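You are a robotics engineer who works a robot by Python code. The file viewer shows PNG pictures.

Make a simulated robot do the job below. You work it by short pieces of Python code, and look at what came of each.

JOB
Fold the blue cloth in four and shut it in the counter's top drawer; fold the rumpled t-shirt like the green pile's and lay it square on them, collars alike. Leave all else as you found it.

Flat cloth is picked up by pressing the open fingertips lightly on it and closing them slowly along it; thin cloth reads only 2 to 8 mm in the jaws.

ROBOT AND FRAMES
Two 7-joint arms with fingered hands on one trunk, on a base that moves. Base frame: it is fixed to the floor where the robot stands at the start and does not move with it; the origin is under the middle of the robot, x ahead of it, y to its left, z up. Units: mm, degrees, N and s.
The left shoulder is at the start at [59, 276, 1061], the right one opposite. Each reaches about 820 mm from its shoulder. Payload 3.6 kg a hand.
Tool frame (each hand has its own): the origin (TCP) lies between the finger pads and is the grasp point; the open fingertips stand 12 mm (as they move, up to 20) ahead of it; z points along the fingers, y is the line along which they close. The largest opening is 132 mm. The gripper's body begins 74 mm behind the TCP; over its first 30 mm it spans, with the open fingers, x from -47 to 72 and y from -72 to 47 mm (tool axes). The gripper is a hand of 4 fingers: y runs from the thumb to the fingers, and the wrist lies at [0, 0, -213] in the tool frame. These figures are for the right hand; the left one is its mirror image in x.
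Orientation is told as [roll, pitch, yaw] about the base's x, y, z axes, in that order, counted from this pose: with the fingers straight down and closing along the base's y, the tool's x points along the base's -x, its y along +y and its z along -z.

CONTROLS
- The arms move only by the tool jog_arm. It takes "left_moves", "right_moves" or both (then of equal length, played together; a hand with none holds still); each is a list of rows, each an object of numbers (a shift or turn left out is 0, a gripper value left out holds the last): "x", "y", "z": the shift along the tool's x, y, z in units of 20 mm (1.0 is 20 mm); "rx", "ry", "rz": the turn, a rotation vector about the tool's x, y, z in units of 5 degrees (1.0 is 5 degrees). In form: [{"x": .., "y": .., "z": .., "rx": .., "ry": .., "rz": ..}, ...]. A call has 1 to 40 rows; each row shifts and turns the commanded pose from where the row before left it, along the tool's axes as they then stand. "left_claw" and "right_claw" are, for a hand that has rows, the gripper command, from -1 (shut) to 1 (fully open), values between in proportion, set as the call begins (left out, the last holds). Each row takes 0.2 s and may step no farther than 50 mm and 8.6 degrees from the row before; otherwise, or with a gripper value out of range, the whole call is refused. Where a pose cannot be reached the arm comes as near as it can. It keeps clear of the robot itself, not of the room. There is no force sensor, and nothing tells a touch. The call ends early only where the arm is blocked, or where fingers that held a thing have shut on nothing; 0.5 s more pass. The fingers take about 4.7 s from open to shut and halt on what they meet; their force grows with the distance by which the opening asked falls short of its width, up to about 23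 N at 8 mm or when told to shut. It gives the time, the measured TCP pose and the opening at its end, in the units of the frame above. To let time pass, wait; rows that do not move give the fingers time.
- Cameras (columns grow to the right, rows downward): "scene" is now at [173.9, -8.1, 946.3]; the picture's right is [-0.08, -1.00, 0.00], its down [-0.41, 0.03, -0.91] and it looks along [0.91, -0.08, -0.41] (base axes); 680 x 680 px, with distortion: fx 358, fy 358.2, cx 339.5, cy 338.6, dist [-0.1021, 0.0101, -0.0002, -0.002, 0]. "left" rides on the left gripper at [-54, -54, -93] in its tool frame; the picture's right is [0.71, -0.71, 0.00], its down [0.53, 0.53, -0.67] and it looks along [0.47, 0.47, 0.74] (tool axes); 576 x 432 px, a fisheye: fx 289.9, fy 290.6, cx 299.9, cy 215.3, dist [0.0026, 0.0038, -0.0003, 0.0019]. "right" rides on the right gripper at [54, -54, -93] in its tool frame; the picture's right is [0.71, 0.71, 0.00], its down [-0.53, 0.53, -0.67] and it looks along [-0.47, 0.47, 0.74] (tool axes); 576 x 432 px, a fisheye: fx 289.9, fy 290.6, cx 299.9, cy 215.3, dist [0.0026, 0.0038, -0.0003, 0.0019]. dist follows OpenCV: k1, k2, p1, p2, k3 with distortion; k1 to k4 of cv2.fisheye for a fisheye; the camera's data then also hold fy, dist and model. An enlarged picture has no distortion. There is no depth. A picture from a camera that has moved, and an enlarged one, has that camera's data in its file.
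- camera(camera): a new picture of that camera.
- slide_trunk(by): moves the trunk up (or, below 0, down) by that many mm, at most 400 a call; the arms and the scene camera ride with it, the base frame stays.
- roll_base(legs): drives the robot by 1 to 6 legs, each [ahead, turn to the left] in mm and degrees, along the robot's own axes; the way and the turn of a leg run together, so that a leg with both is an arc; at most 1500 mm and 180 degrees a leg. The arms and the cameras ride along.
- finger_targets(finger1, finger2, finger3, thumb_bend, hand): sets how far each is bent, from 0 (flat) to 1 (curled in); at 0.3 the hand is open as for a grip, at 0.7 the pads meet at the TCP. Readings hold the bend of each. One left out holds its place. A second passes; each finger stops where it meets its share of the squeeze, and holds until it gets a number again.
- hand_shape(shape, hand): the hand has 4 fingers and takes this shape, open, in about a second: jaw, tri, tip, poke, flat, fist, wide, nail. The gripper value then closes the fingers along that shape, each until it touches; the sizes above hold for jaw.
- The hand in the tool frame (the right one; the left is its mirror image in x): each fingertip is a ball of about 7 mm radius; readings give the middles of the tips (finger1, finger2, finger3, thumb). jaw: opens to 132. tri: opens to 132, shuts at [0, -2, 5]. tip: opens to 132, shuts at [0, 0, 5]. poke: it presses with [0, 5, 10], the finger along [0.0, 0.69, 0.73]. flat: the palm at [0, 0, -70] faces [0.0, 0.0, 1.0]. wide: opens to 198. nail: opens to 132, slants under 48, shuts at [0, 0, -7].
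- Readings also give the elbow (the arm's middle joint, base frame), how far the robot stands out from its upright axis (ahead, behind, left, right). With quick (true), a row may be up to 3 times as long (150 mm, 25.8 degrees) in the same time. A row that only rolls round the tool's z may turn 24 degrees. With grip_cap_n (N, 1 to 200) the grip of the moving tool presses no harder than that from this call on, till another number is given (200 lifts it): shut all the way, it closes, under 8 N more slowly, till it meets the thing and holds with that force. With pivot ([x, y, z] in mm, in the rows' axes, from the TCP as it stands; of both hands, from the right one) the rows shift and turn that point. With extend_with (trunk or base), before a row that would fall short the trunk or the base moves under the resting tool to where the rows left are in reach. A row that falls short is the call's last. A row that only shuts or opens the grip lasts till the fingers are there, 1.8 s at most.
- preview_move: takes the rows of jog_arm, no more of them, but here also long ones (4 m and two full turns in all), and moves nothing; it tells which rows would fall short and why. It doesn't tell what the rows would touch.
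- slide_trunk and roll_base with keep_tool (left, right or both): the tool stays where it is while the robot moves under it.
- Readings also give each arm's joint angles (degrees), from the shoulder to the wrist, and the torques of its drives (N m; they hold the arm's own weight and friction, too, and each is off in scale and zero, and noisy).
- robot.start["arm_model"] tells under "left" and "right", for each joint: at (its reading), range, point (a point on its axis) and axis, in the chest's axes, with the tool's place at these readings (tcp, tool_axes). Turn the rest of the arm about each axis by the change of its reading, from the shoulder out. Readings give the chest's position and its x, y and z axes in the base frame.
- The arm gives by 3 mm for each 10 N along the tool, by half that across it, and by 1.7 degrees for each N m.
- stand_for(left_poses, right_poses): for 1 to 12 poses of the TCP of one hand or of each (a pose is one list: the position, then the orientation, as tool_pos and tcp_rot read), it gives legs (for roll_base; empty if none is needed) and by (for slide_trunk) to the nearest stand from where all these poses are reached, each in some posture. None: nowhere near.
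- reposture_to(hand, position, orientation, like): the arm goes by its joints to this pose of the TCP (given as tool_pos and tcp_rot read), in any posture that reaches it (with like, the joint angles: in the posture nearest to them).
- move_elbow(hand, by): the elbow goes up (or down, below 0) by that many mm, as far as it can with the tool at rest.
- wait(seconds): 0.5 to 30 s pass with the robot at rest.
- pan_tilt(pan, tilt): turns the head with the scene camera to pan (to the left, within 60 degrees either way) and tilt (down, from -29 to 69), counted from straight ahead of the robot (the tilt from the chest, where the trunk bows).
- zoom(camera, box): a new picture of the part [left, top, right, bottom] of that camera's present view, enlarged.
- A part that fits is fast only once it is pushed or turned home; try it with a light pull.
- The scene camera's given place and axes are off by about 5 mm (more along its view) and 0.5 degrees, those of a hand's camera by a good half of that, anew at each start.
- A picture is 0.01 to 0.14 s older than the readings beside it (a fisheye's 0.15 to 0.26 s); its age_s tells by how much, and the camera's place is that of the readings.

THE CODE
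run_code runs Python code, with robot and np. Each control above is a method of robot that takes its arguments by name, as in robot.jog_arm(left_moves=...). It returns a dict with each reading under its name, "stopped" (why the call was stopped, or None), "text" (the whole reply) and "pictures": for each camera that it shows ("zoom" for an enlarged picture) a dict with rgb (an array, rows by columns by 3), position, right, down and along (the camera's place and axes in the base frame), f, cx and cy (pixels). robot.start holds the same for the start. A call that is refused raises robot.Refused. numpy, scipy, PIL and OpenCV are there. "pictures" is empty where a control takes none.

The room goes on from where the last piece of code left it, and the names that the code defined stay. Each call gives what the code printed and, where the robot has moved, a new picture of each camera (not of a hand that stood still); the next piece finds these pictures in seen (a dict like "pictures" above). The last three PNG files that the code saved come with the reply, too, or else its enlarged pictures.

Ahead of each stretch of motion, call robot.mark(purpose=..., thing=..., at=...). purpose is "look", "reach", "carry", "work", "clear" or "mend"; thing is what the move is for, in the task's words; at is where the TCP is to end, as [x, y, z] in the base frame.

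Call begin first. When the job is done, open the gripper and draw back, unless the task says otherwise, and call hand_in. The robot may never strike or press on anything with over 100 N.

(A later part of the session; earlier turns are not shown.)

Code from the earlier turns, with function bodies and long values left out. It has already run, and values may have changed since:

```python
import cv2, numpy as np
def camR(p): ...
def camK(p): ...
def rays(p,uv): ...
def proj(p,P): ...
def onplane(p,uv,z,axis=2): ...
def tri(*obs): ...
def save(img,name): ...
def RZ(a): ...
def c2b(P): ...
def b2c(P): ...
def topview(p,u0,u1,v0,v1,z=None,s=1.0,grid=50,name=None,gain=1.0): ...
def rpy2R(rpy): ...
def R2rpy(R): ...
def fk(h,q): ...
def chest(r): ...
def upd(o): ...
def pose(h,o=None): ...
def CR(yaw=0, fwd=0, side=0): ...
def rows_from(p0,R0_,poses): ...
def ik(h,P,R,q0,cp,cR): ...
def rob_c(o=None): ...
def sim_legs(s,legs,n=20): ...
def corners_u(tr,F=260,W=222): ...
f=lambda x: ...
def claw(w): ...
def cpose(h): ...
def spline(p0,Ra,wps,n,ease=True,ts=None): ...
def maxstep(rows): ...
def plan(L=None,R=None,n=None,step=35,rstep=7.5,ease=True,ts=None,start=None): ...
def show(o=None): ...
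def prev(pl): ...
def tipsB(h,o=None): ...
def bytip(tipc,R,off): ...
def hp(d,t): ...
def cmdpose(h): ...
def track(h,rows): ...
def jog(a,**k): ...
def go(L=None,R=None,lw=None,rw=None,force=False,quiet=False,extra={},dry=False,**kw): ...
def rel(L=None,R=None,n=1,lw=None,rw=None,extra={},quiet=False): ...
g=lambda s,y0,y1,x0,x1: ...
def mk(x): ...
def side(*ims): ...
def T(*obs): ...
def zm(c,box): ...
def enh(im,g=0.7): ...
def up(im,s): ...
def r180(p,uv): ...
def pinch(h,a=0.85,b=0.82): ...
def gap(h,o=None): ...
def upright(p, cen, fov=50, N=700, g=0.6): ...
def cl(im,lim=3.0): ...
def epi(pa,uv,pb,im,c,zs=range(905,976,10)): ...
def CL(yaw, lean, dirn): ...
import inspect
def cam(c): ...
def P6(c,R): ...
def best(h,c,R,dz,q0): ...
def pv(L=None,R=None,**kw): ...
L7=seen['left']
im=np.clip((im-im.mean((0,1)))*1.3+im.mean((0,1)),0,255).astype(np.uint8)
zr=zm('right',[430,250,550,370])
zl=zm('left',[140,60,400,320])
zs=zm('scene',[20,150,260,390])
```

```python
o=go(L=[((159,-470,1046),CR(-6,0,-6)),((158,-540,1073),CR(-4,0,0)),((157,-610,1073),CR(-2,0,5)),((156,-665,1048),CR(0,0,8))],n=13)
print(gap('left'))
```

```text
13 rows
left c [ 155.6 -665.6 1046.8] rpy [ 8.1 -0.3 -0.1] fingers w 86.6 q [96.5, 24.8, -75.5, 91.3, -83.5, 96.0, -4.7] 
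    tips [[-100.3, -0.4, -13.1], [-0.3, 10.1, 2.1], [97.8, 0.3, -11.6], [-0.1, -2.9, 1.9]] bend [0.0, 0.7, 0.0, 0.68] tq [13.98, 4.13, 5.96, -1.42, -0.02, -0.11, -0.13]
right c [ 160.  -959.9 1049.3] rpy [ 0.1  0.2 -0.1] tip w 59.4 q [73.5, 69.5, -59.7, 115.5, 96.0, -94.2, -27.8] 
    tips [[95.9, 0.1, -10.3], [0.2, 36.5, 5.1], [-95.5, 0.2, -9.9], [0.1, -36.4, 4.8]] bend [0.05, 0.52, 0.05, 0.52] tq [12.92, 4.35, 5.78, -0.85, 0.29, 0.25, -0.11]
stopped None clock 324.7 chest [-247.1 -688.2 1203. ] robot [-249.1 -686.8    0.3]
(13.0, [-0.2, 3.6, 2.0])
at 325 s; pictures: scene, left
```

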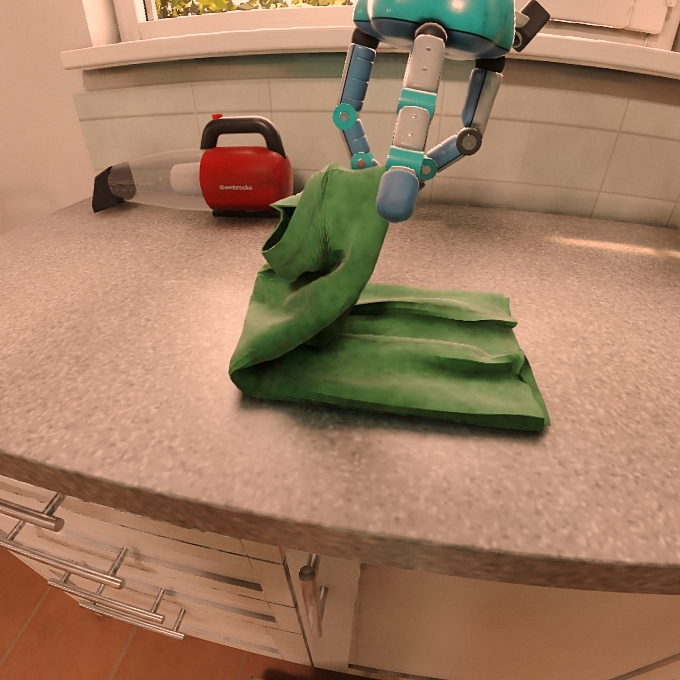

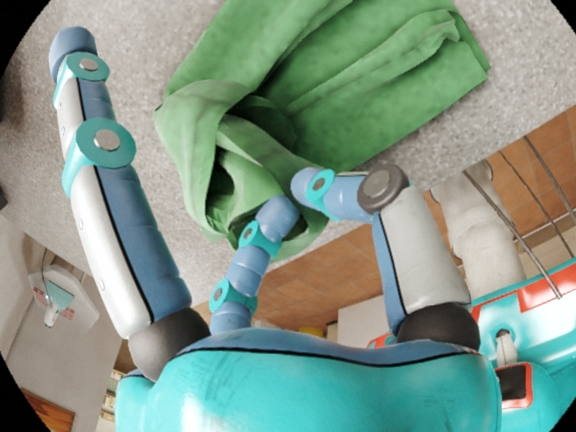

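```python
L8=seen['left']; S8=seen['scene']
zs=zm('scene',[200,140,470,410]); save(up(enh(zs['rgb'],0.6),1.6),'a.png')
zl=zm('left',[130,60,370,300]); save(up(zl['rgb'],1.7),'b.png')
zr=zm('right',[340,140,560,360]); save(up(enh(zr['rgb'],0.8),1.7),'c.png')
```

```text
at 325 s; pictures: a.png, b.png, c.png
```

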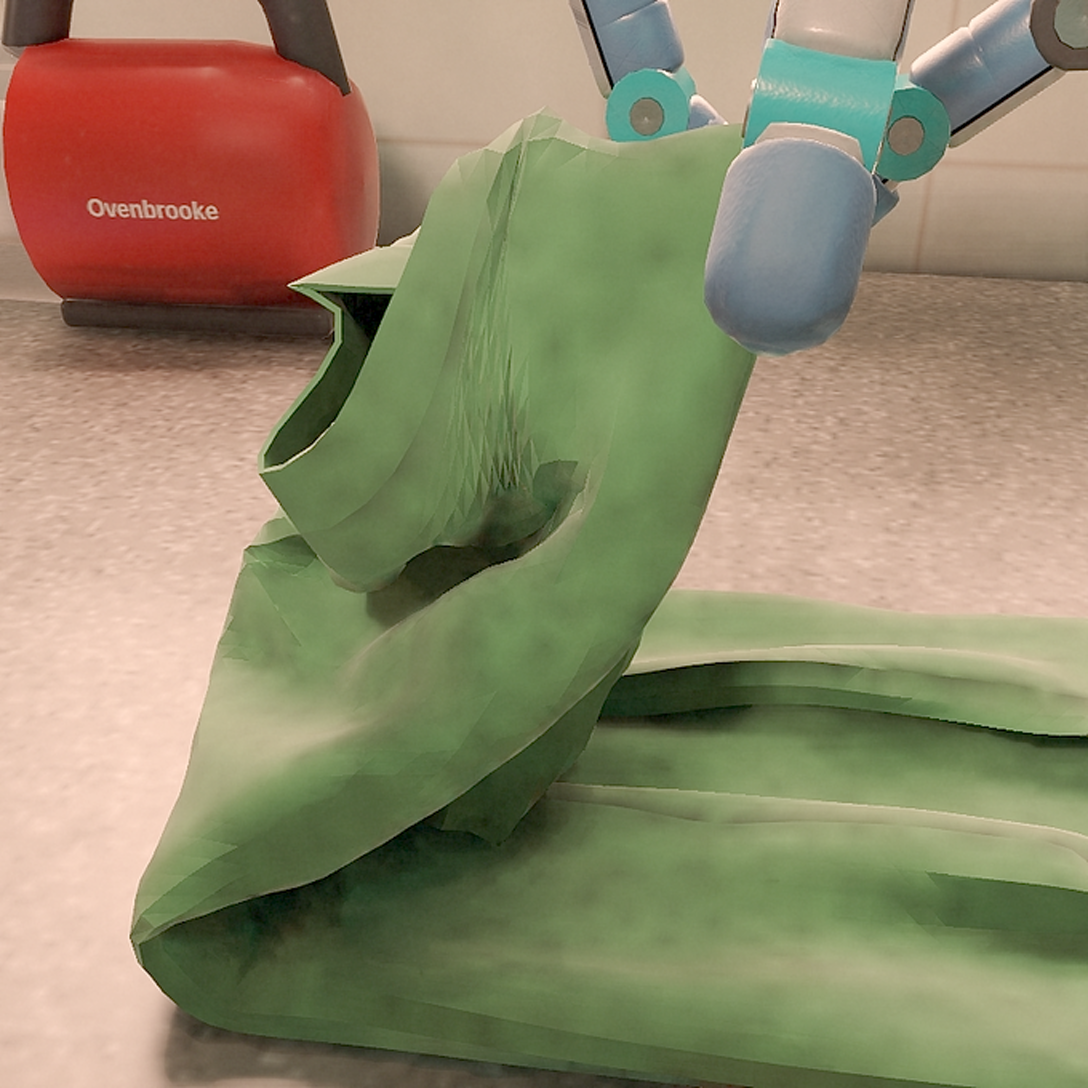

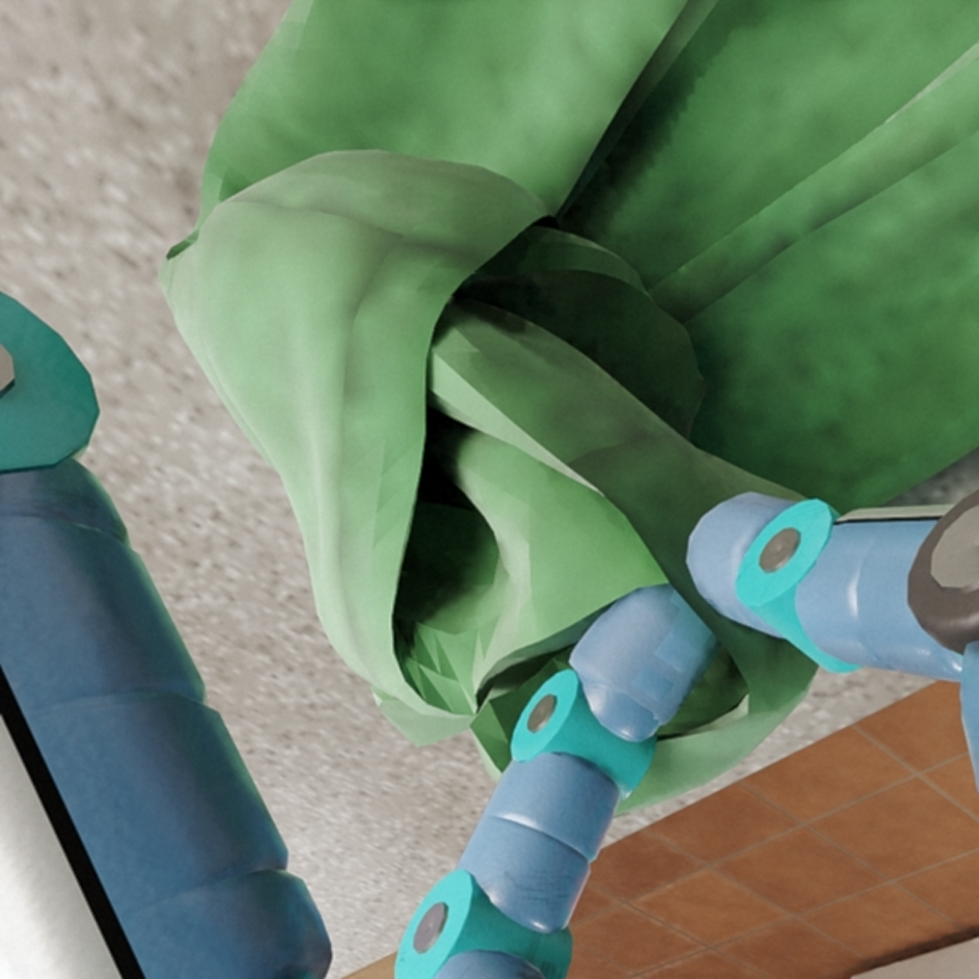

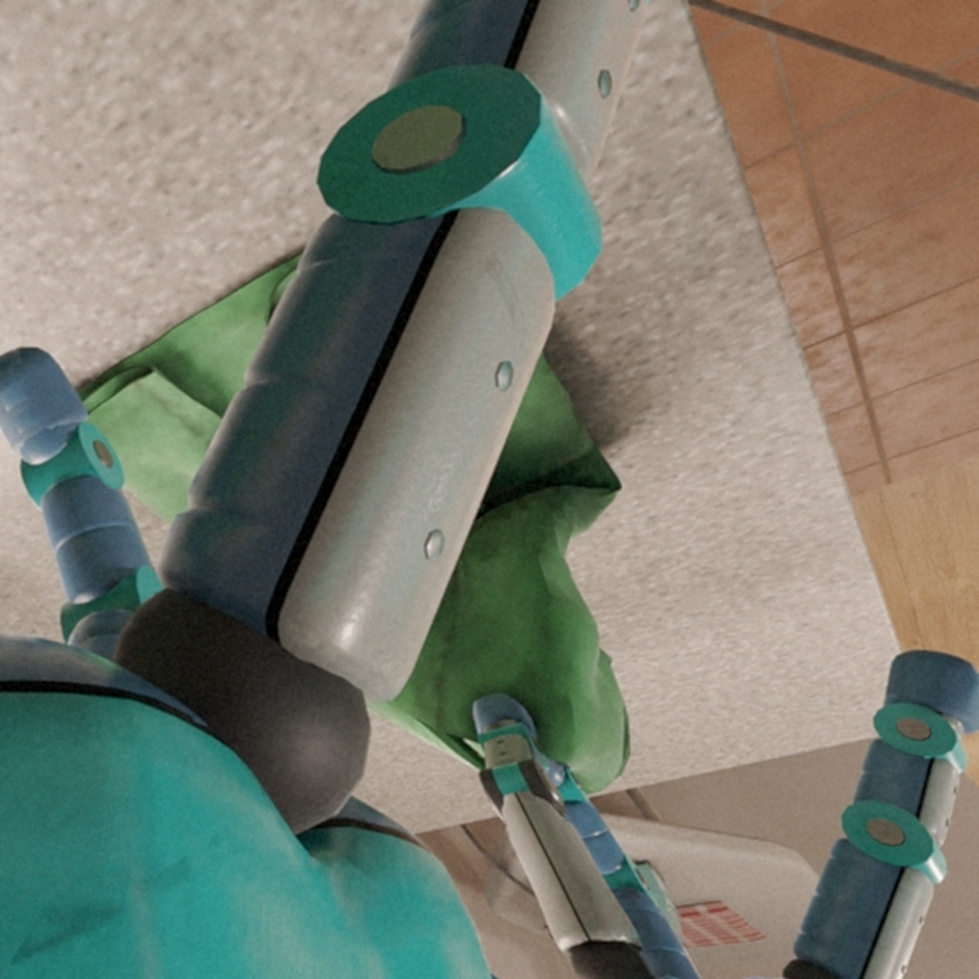

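```python
o=go(L=[((156,-705,1012),CR(0,0,10)),((156,-733,980),CR(0,0,12)),((156,-745,958),CR(0,0,13))],n=8)
print(gap('left'))
zs=zm('scene',[230,170,570,510]); save(up(enh(zs['rgb'],0.6),1.6),'a.png')
L9=cam('left'); a=topview(L9,40,280,-820,-540,z=930,s=3.5,grid=20); save(a,'b.png')
```

```text
8 rows
left c [ 155.3 -745.9  956.4] rpy [13.   0.  -0.1] fingers w 86.4 q [94.2, 3.3, -83.0, 68.0, -88.7, 92.8, -7.9] 
    tips [[-100.3, -0.4, -13.1], [-0.3, 10.1, 2.1], [97.8, 0.3, -11.6], [-0.1, -2.9, 1.9]] bend [0.0, 0.7, 0.0, 0.68] tq [13.76, 4.82, 4.96, -1.2, -0.2, -0.08, -0.08]
right c [ 159.9 -960.1 1049.2] rpy [ 0.1  0.2 -0.1] tip w 59.4 q [73.5, 69.5, -59.7, 115.5, 96.0, -94.3, -27.8] 
    tips [[95.9, 0.1, -10.3], [0.2, 36.5, 5.1], [-95.5, 0.2, -9.9], [0.1, -36.4, 4.8]] bend [0.05, 0.52, 0.05, 0.52] tq [13.11, 4.25, 5.87, -0.61, 0.27, 0.23, -0.07]
stopped None clock 326.7 chest [-247.2 -688.5 1203. ] robot [-249.1 -686.8    0.3]
(13.0, [-0.2, 3.6, 2.0])
at 327 s; pictures: scene, left, a.png, b.png
```

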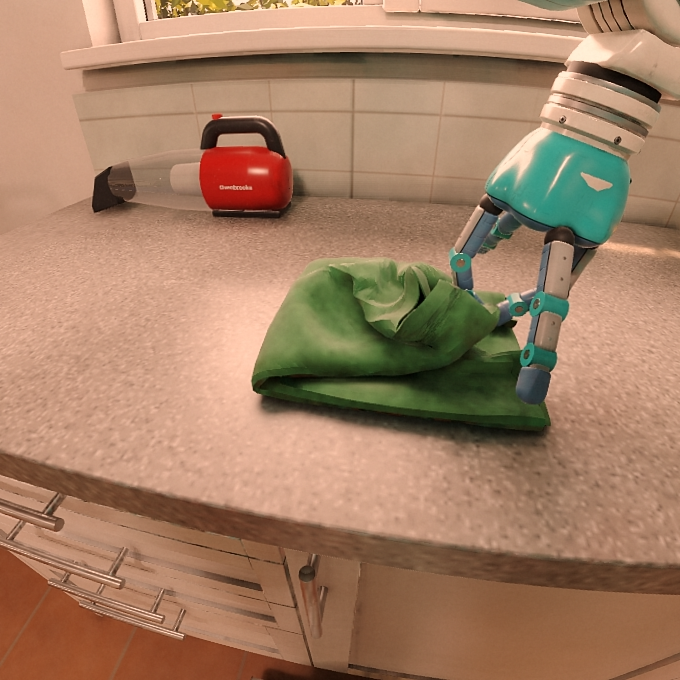

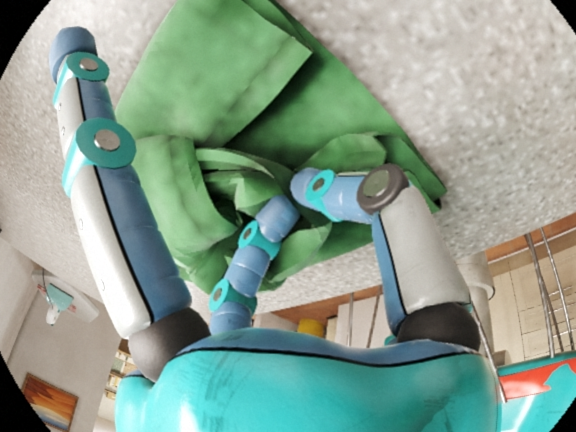

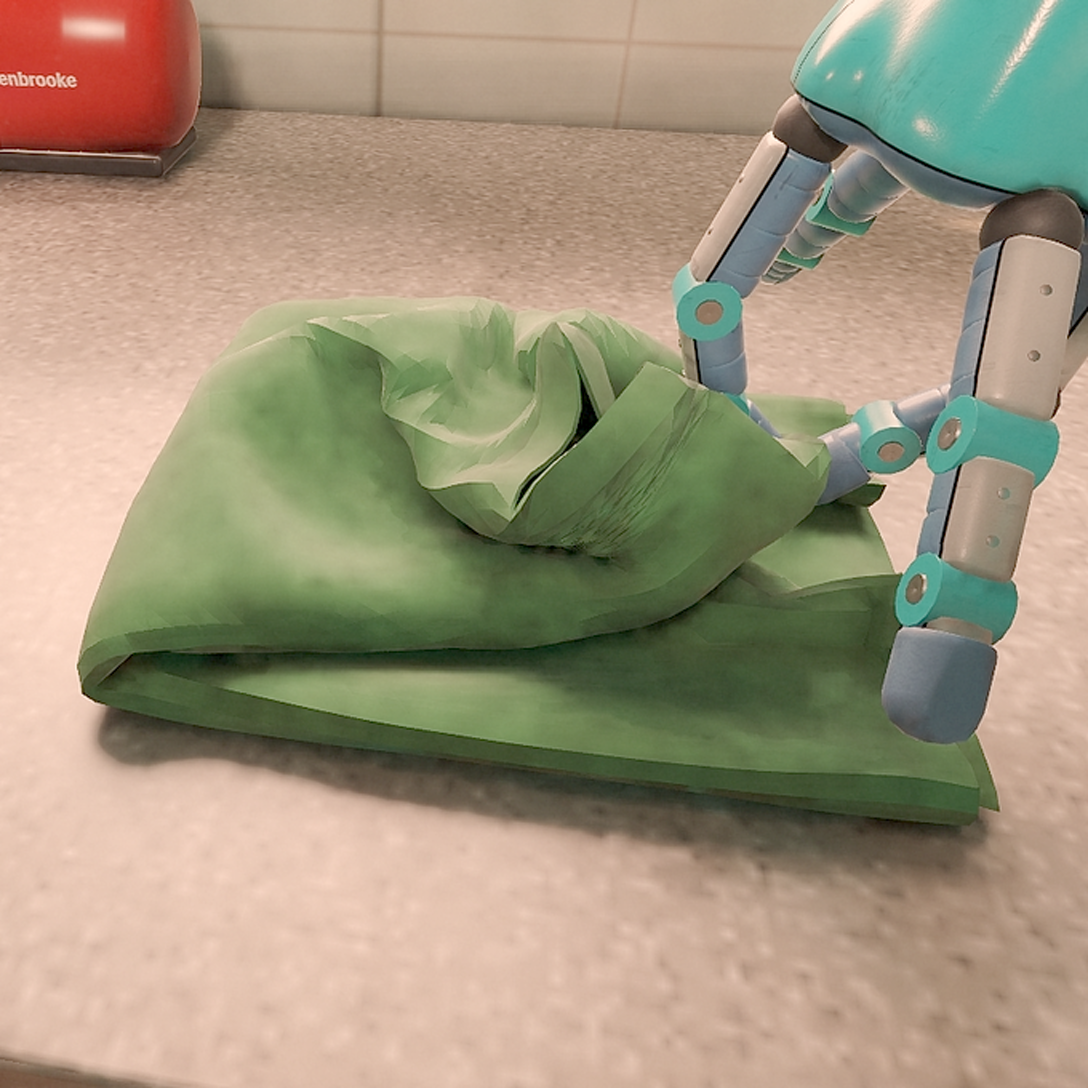

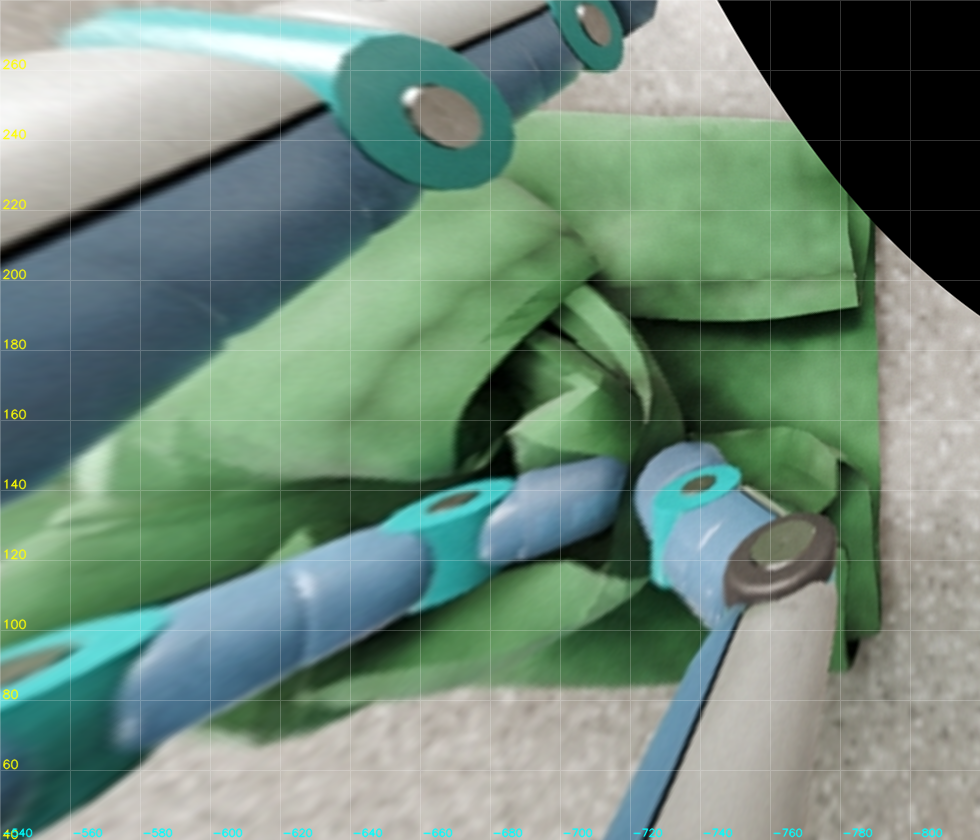

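```python
robot.mark(purpose='clear',thing='t-shirt: let go of the shoulder',at=c2b([165,-735,1030]).round().tolist())
rel(L=[0,0,0],n=3,lw=24,quiet=True)
o=go(L=[((157,-755,975),CR(0,0,8)),((162,-750,1010),CR(0,0,3)),((168,-715,1035),CR(0,0,0))],lw=40,n=8)
L9=cam('left'); S9=cam('scene')
zs=zm('scene',[240,200,560,520]); save(up(enh(zs['rgb'],0.6),1.6),'a.png')
a=topview(L9,40,280,-820,-540,z=945,s=3.5,grid=20); save(a,'b.png')
```

```text
8 rows
left c [ 167.6 -715.5 1034. ] rpy [ 0.  -0.1 -0.1] tip w 39.4 q [94.8, 20.0, -74.0, 84.6, -85.5, 89.4, -7.1] 
    tips [[-96.1, 0.2, -9.8], [-0.3, 27.0, 4.9], [95.8, 0.2, -9.8], [1.2, -26.8, 5.0]] bend [0.05, 0.58, 0.05, 0.58] tq [14.02, 4.41, 5.09, -0.98, -0.08, -0.21, -0.09]
right c [ 159.9 -959.9 1049.3] rpy [ 0.1  0.2 -0.1] tip w 59.4 q [73.5, 69.5, -59.7, 115.5, 96.0, -94.2, -27.8] 
    tips [[95.9, 0.1, -10.3], [0.2, 36.5, 5.1], [-95.5, 0.2, -9.9], [0.1, -36.4, 4.8]] bend [0.05, 0.52, 0.05, 0.52] tq [13.39, 4.22, 6.19, -0.83, 0.29, 0.18, -0.1]
stopped None clock 330.3 chest [-247.2 -688.2 1203. ] robot [-249.1 -686.8    0.3]
at 330 s; pictures: scene, left, a.png, b.png
```

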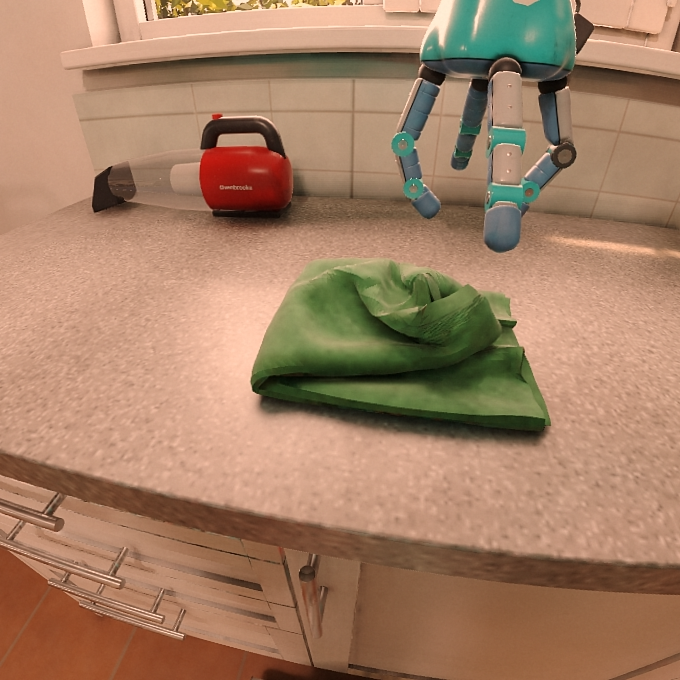

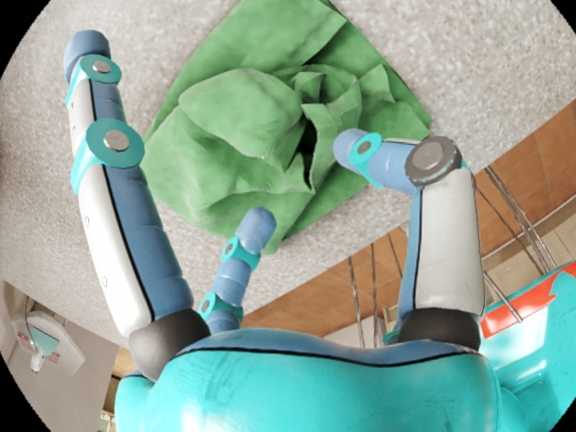

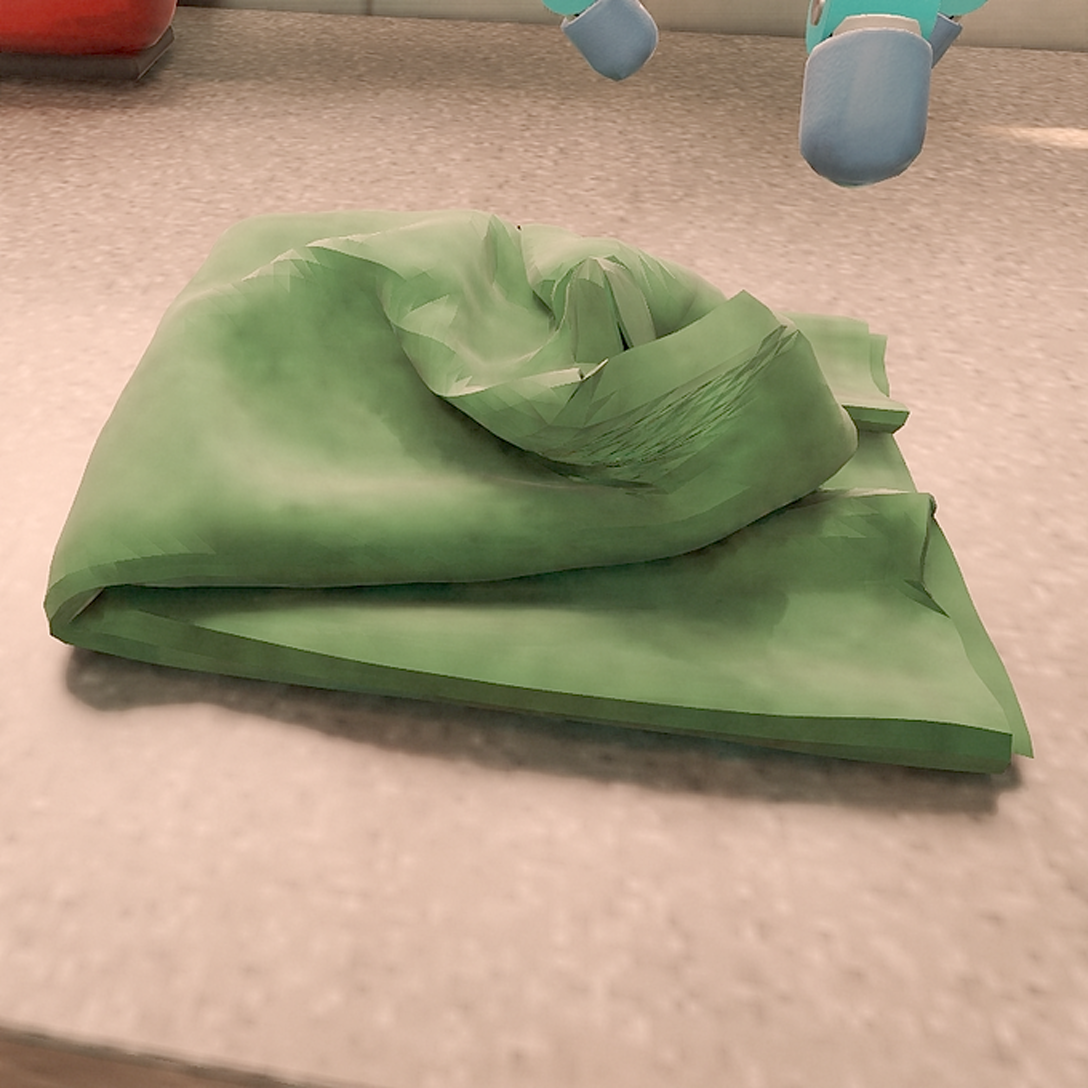

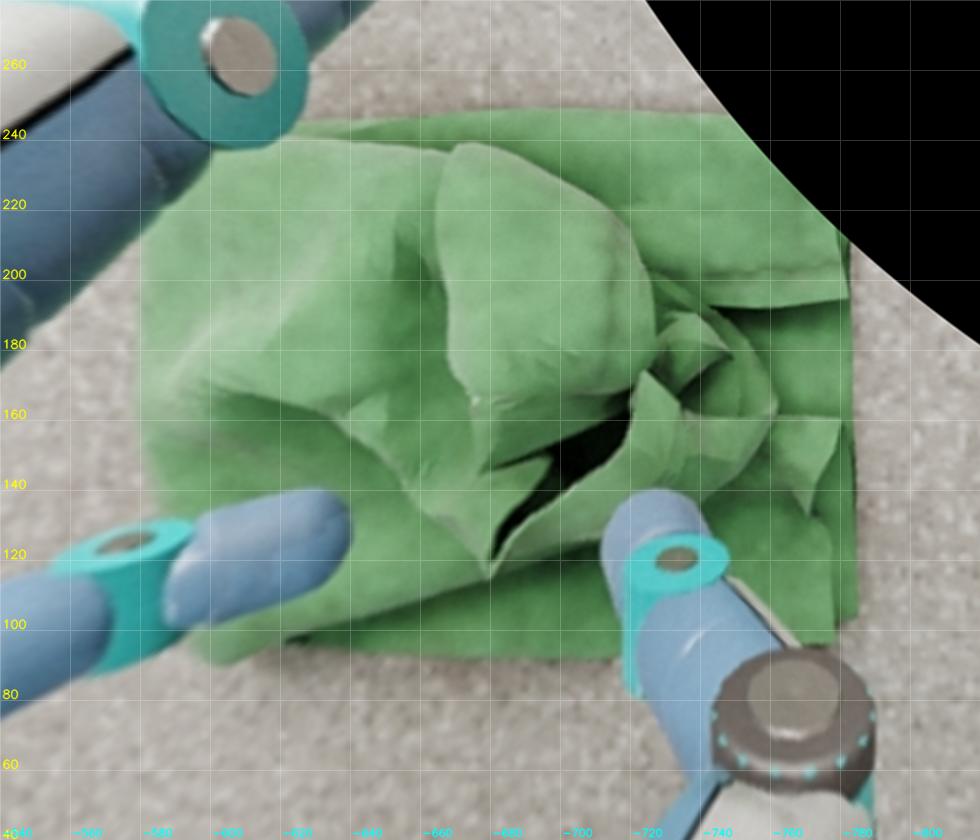

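```python
z1=zm('scene',[345,225,505,385]); z3=zm('left',[200,50,370,220])
save(up(enh(z1['rgb'],0.6),1.7),'a.png')
im=z3['rgb'].astype(float); im=np.clip((im-im.mean((0,1)))*1.3+im.mean((0,1))*0.9,0,255).astype(np.uint8)
save(up(im,2),'b.png')
zr=zm('right',[380,170,540,330]); save(up(enh(zr['rgb'],0.7),1.7),'c.png')
```

```text
at 330 s; pictures: a.png, b.png, c.png
```

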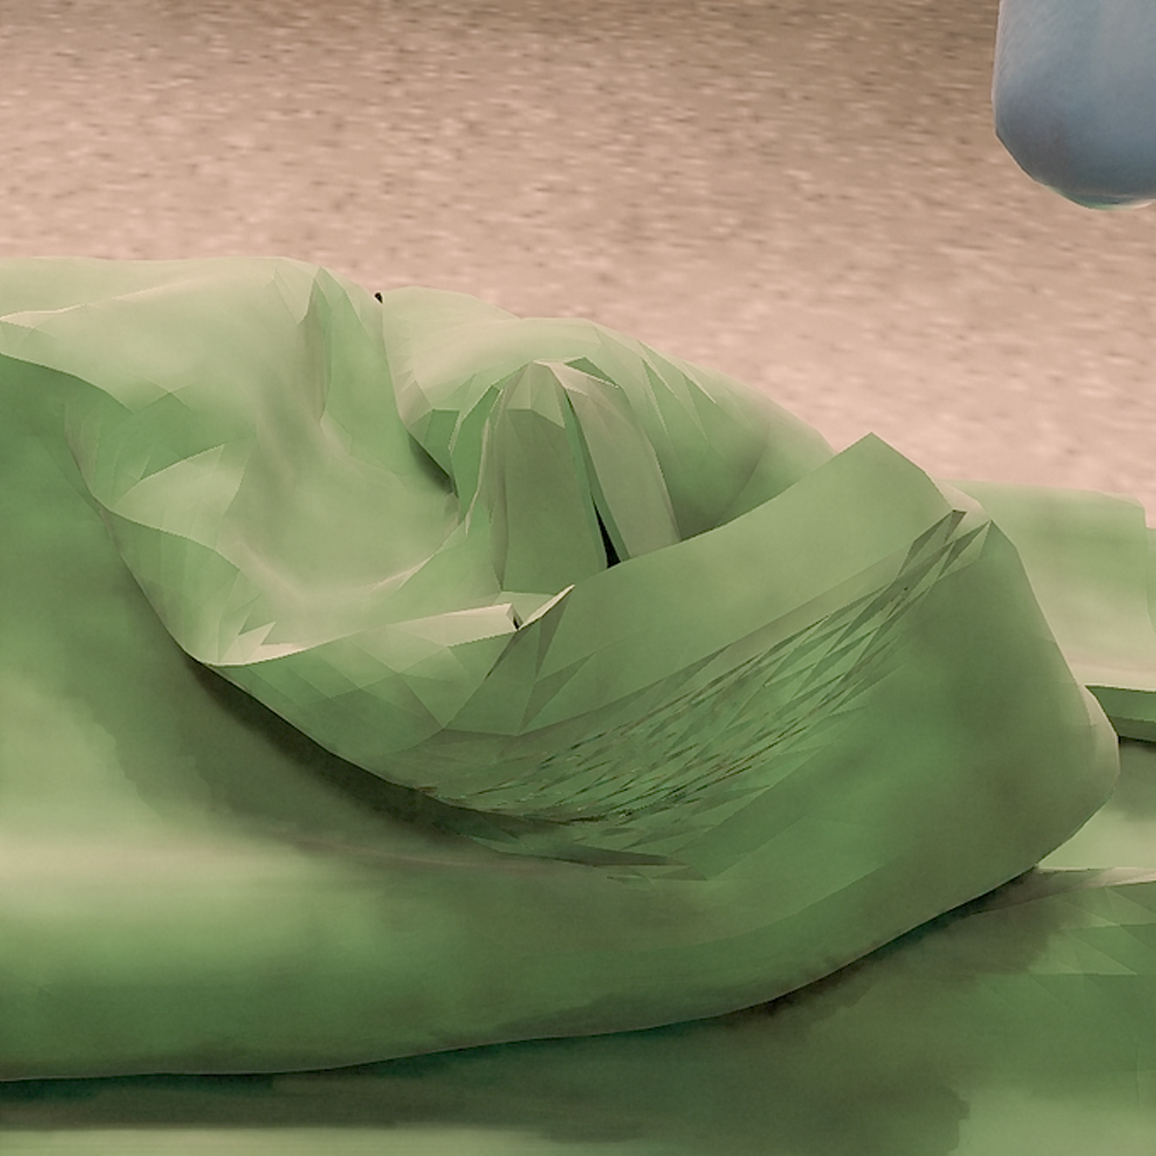

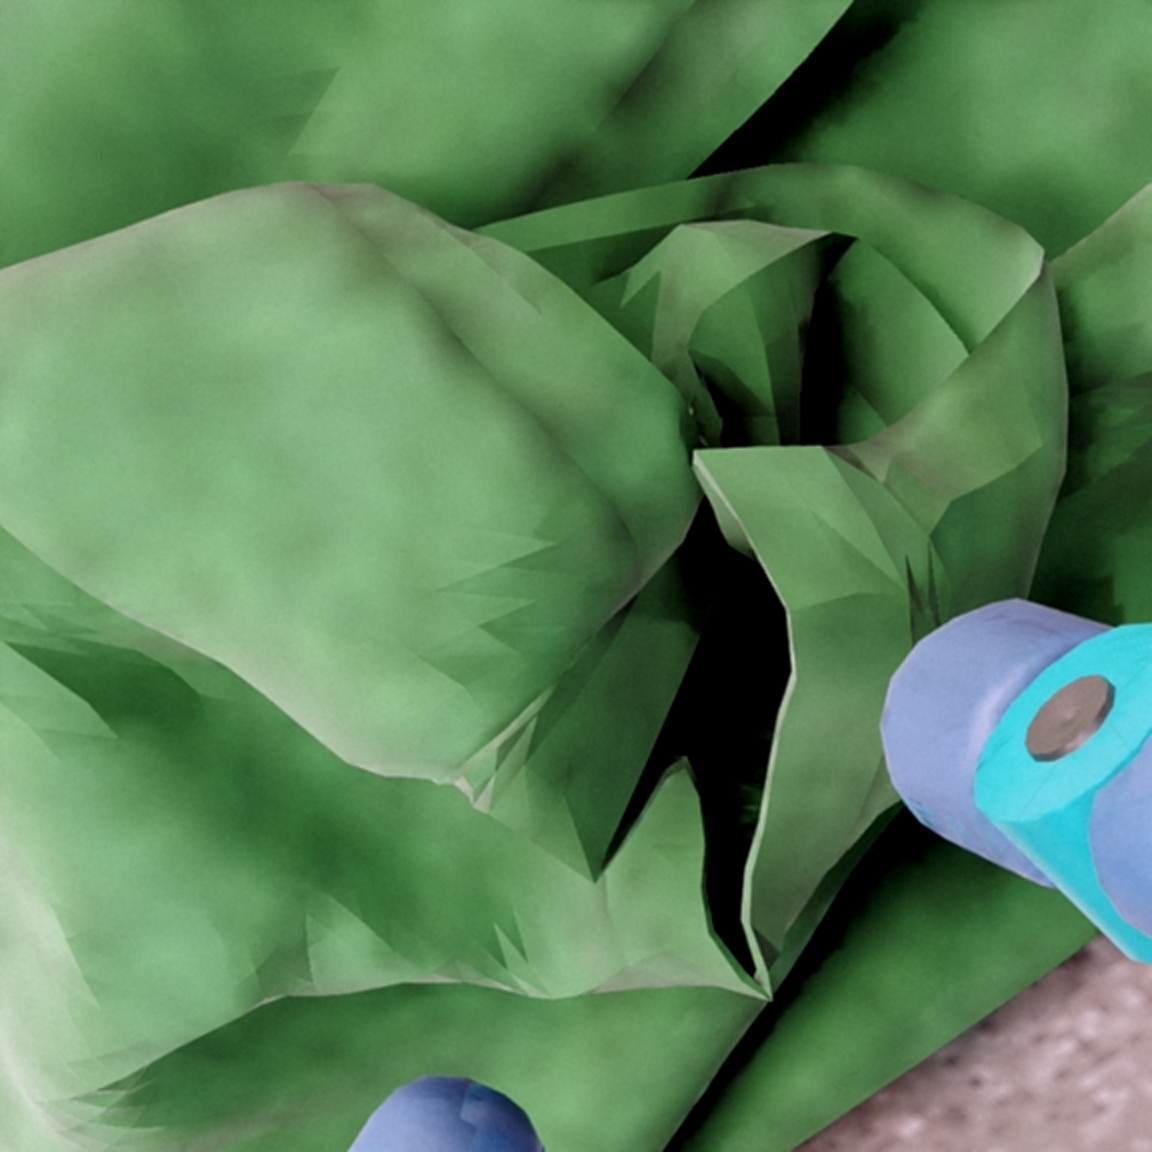

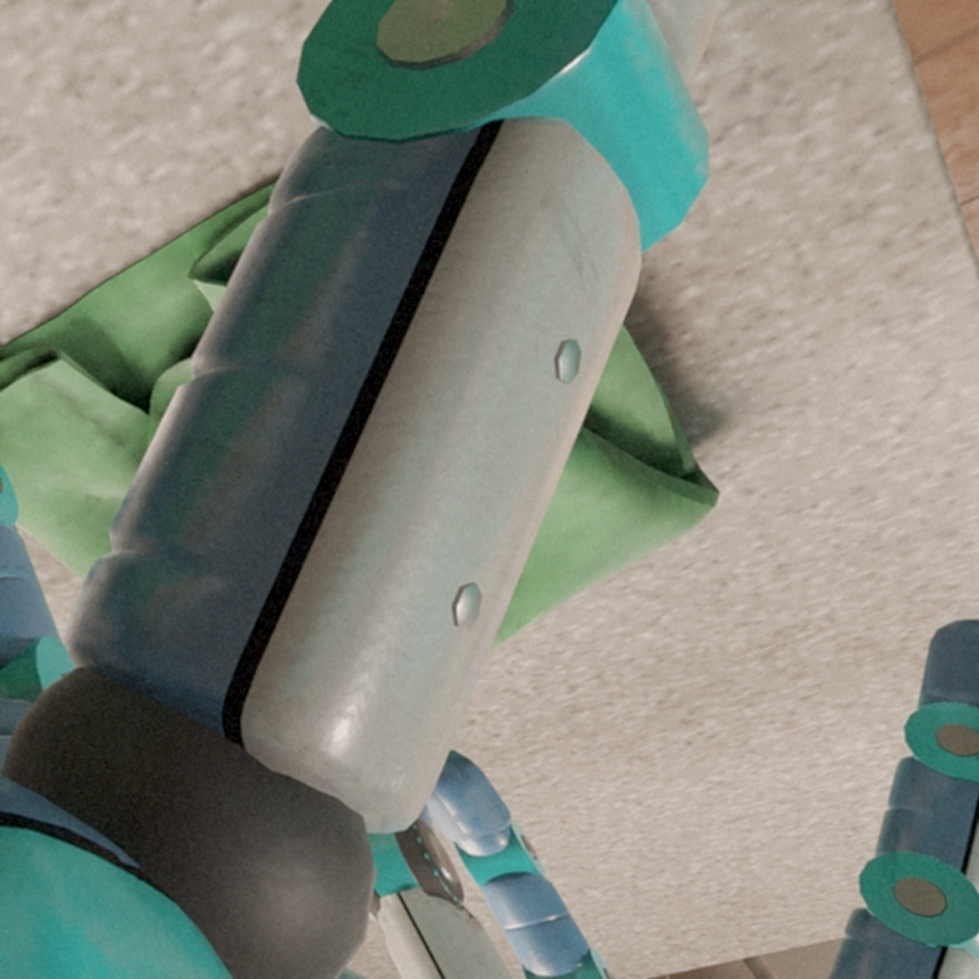

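```python
def TT(a,b): return T((z1,(a[0]/1.7,a[1]/1.7)),(z3,(b[0]/2,b[1]/2)))
for n,a,b in [('N2',(872,433),(695,455)),('kink a',(573,588),(770,998)),('kink b',(205,663),(770,998)),('kink c',(573,588),(745,920)),('tooth',(510,605),(685,760)),('N1 a',(535,363),(597,882)),('N1 b',(535,363),(485,808)),('N1 c',(583,358),(455,778)),('pinch',(1100,700),(1043,252)),('ridge',(320,265),(20,640)),('sh',(990,520),(950,497))]:
    print(n,TT(a,b))
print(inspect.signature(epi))
```

```text
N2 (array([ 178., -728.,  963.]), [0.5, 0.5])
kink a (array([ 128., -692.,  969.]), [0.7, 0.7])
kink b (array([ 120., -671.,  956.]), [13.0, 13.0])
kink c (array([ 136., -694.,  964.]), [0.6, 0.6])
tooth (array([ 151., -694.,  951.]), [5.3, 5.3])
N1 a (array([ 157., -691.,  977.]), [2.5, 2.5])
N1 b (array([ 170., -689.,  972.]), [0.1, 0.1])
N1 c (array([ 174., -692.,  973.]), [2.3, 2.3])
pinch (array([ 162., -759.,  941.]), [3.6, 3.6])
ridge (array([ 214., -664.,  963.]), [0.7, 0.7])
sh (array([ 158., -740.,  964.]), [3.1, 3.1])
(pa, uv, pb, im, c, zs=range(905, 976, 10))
at 330 s; pictures: none, as the robot has not moved
```

```python
robot.mark(purpose='mend',thing="t-shirt: near neck point, to draw the collar out",at=c2b([172,-730,960]).round().tolist())
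Lw=[((160,-600,1060),CR(25,0)),((140,-480,1070),CR(55,0)),((120,-400,1070),CR(75,0))]
Rw=[((162,-920,1055),CR(45,0)),((168,-820,1040),CR(100,0)),((174,-728,1005),CR(135,0))]
print(pv(L=Lw,R=Rw))
o=go(L=Lw,R=Rw,rw=26,n=16,rstep=20)
R10=cam('right')
zr=zm('right',[200,90,400,290]); im=zr['rgb'].astype(float); im=np.clip((im-im.mean((0,1)))*1.3+im.mean((0,1))*1.1,0,255).astype(np.uint8); save(up(im,2),'a.png')
a=topview(R10,60,260,-800,-600,z=960,s=4.5,grid=20,gain=1.2); b=topview(L9,60,260,-800,-600,z=960,s=4.5,grid=20); save(side(a,b),'b.png')
```

```text
['every row is in reach']
26 rows
left c [ 119.8 -400.8 1068.8] rpy [ 0.  -0.1 74.9] tip w 39.4 q [82.5, 78.7, -68.6, 123.9, -77.5, 88.6, 48.0] 
    tips [[-96.1, 0.2, -9.8], [-0.3, 27.0, 4.9], [95.8, 0.2, -9.8], [1.2, -26.8, 5.0]] bend [0.05, 0.58, 0.05, 0.58] tq [9.66, 3.9, 5.24, -2.21, -0.1, -0.15, -0.19]
right c [ 174.  -727.9 1004.4] rpy [ -0.2   0.  134.9] tip w 25.9 q [82.3, 28.9, -67.3, 95.3, 85.7, -94.4, -143.1] 
    tips [[94.2, -0.4, -7.2], [0.5, 20.1, 4.6], [-92.6, 0.0, -6.3], [0.4, -19.3, 5.1]] bend [0.07, 0.62, 0.09, 0.62] tq [15.86, 2.6, 6.01, -0.06, 0.2, 0.37, -0.12]
stopped None clock 335.9 chest [-247.2 -688.4 1203.1] robot [-249.1 -686.8    0.3]
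at 336 s; pictures: scene, right, left, a.png, b.png
```

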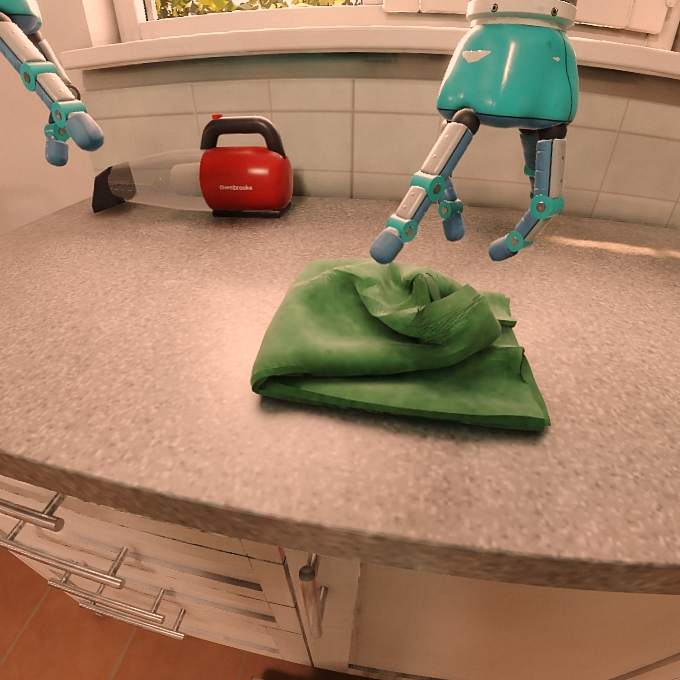

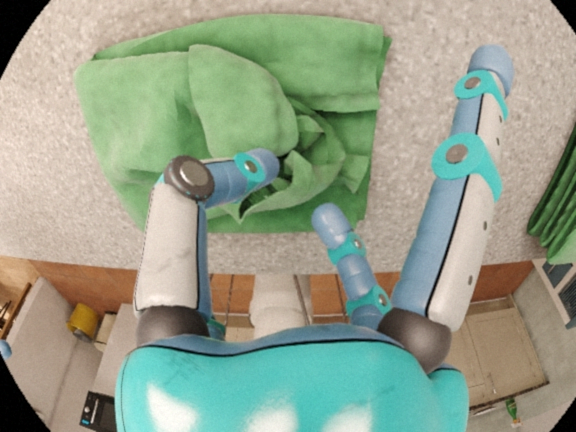

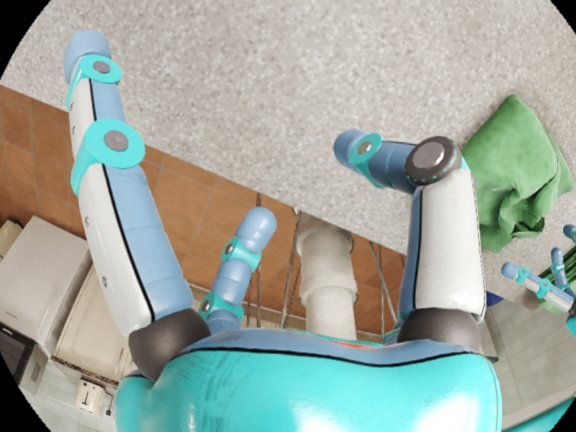

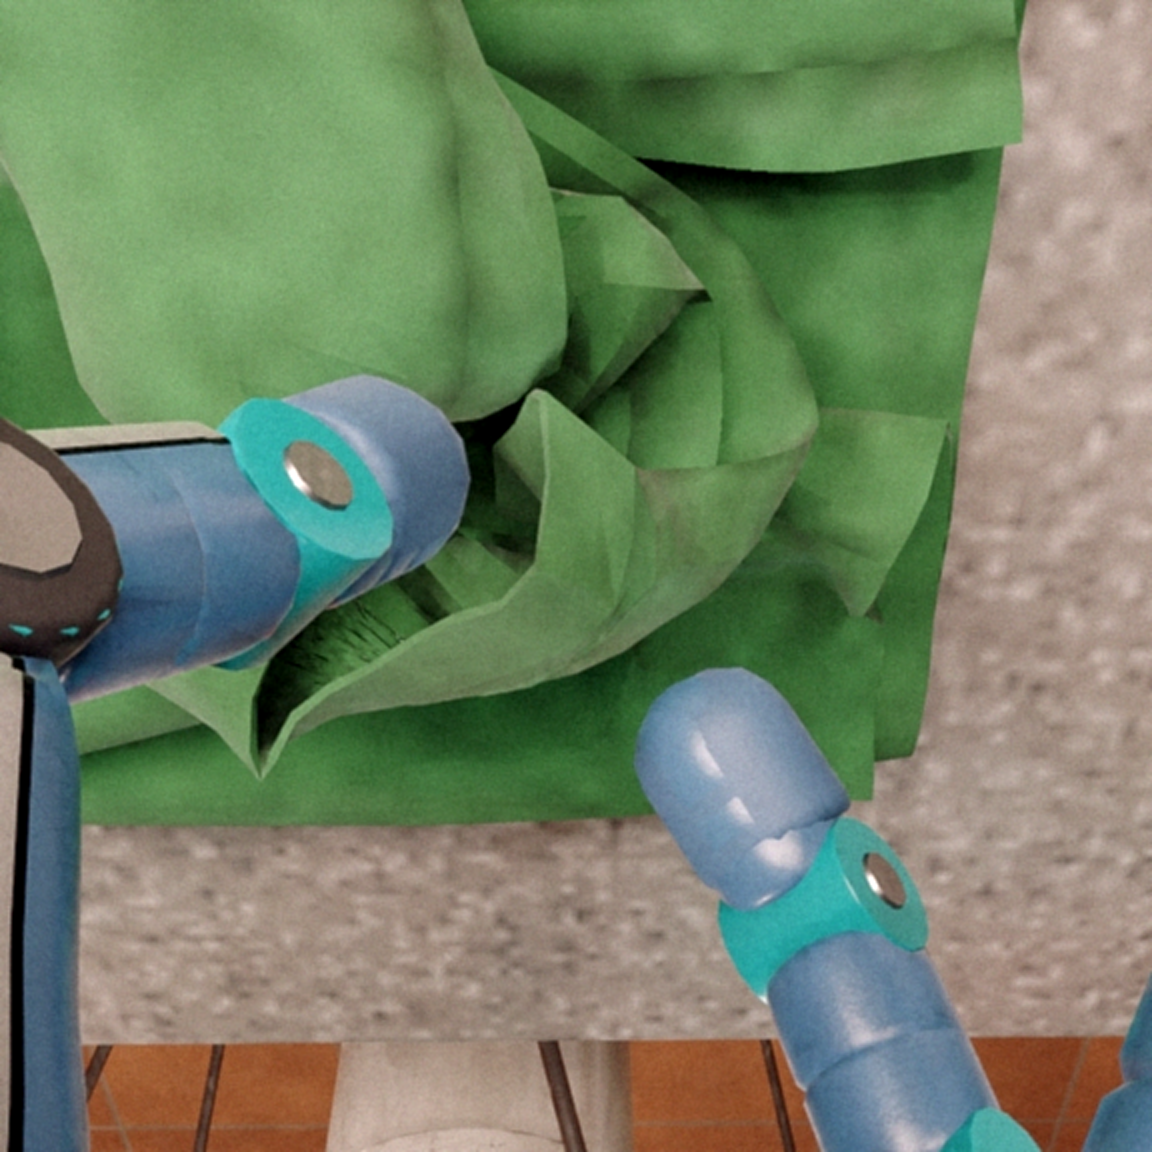

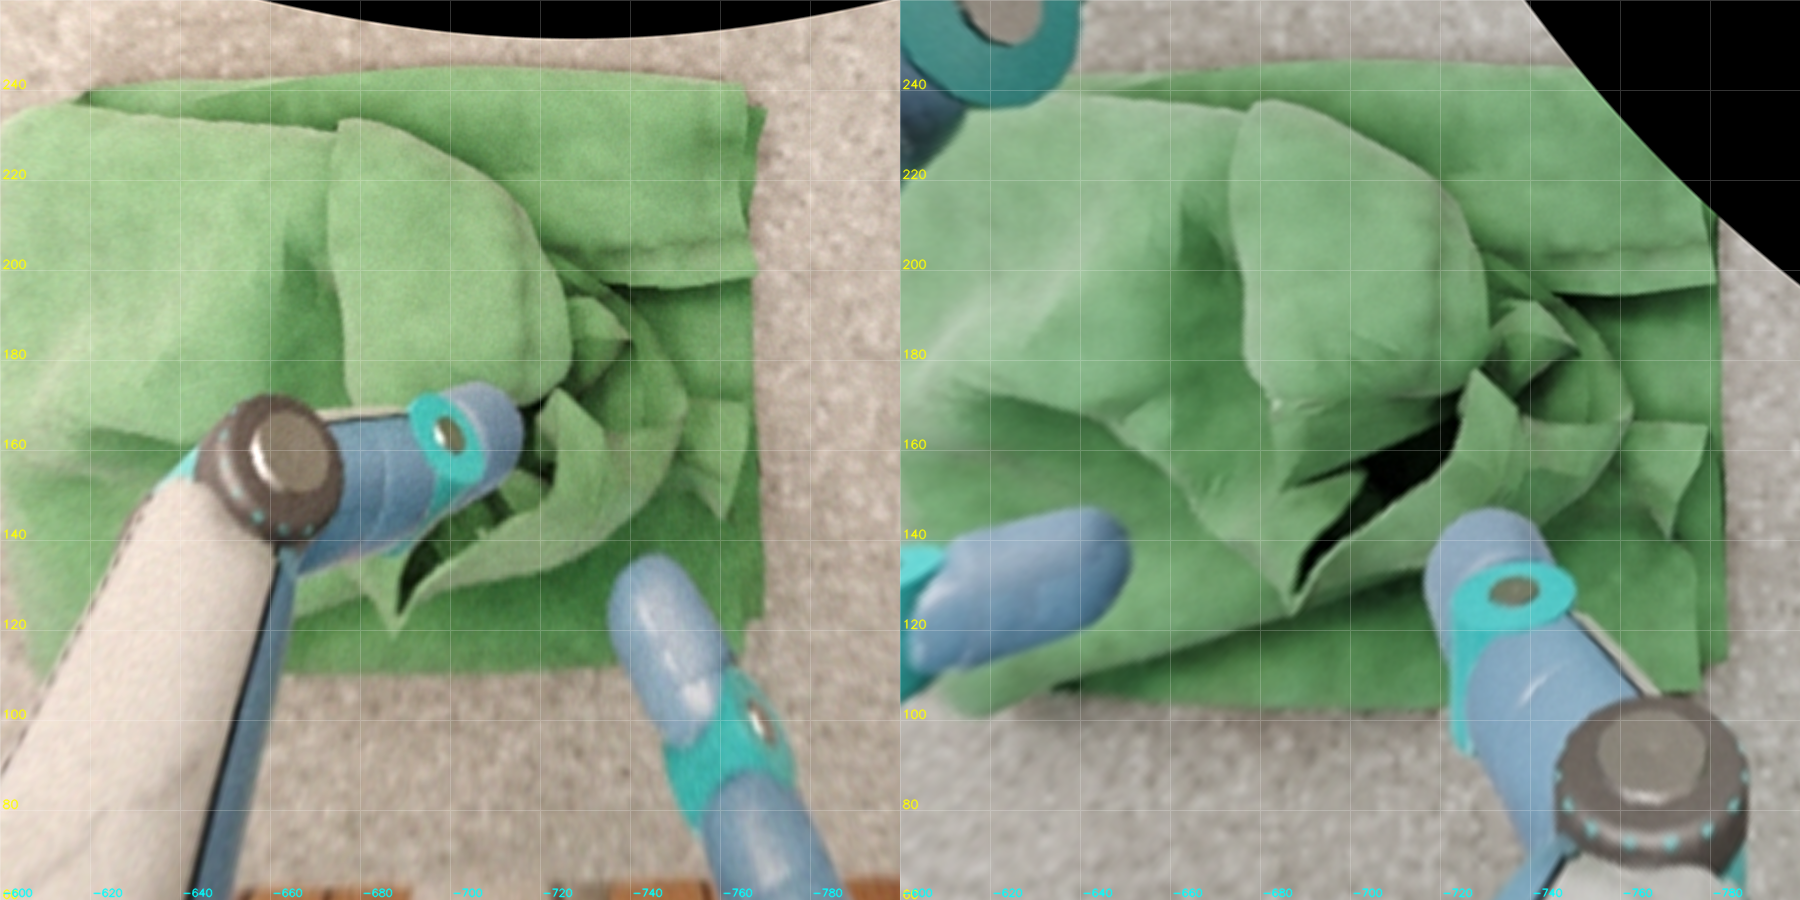

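```python
o=go(R=[((158,-729,985),CR(152,0)),((157,-729,957),CR(155,0))],n=7)
zr=zm('right',[200,90,400,290]); zs=zm('scene',[345,205,545,405]); save(side(up(enh(zr['rgb'],0.8),1.4),up(enh(zs['rgb'],0.6),1.2)),'a.png')
```

```text
7 rows
left c [ 119.9 -400.8 1069.3] rpy [ 0.  -0.1 75. ] tip w 39.4 q [82.6, 78.7, -68.6, 123.9, -77.5, 88.7, 48.0] 
    tips [[-96.1, 0.2, -9.8], [-0.3, 27.0, 4.9], [95.8, 0.2, -9.8], [1.2, -26.8, 5.0]] bend [0.05, 0.58, 0.05, 0.58] tq [10.22, 4.11, 5.26, -1.06, -0.03, -0.1, -0.1]
right c [ 156.8 -728.7  956.3] rpy [ -0.1  -0.3 154.9] tip w 25.9 q [78.0, 28.4, -71.0, 98.4, 81.5, -90.5, -160.7] 
    tips [[94.2, -0.4, -7.2], [0.5, 20.1, 4.6], [-92.6, 0.0, -6.3], [0.4, -19.3, 5.1]] bend [0.07, 0.62, 0.09, 0.62] tq [15.39, 3.33, 6.16, 0.57, 0.21, 0.28, -0.1]
stopped None clock 337.9 chest [-247.2 -688.4 1203.1] robot [-249.1 -686.8    0.3]
at 338 s; pictures: scene, right, a.png
```

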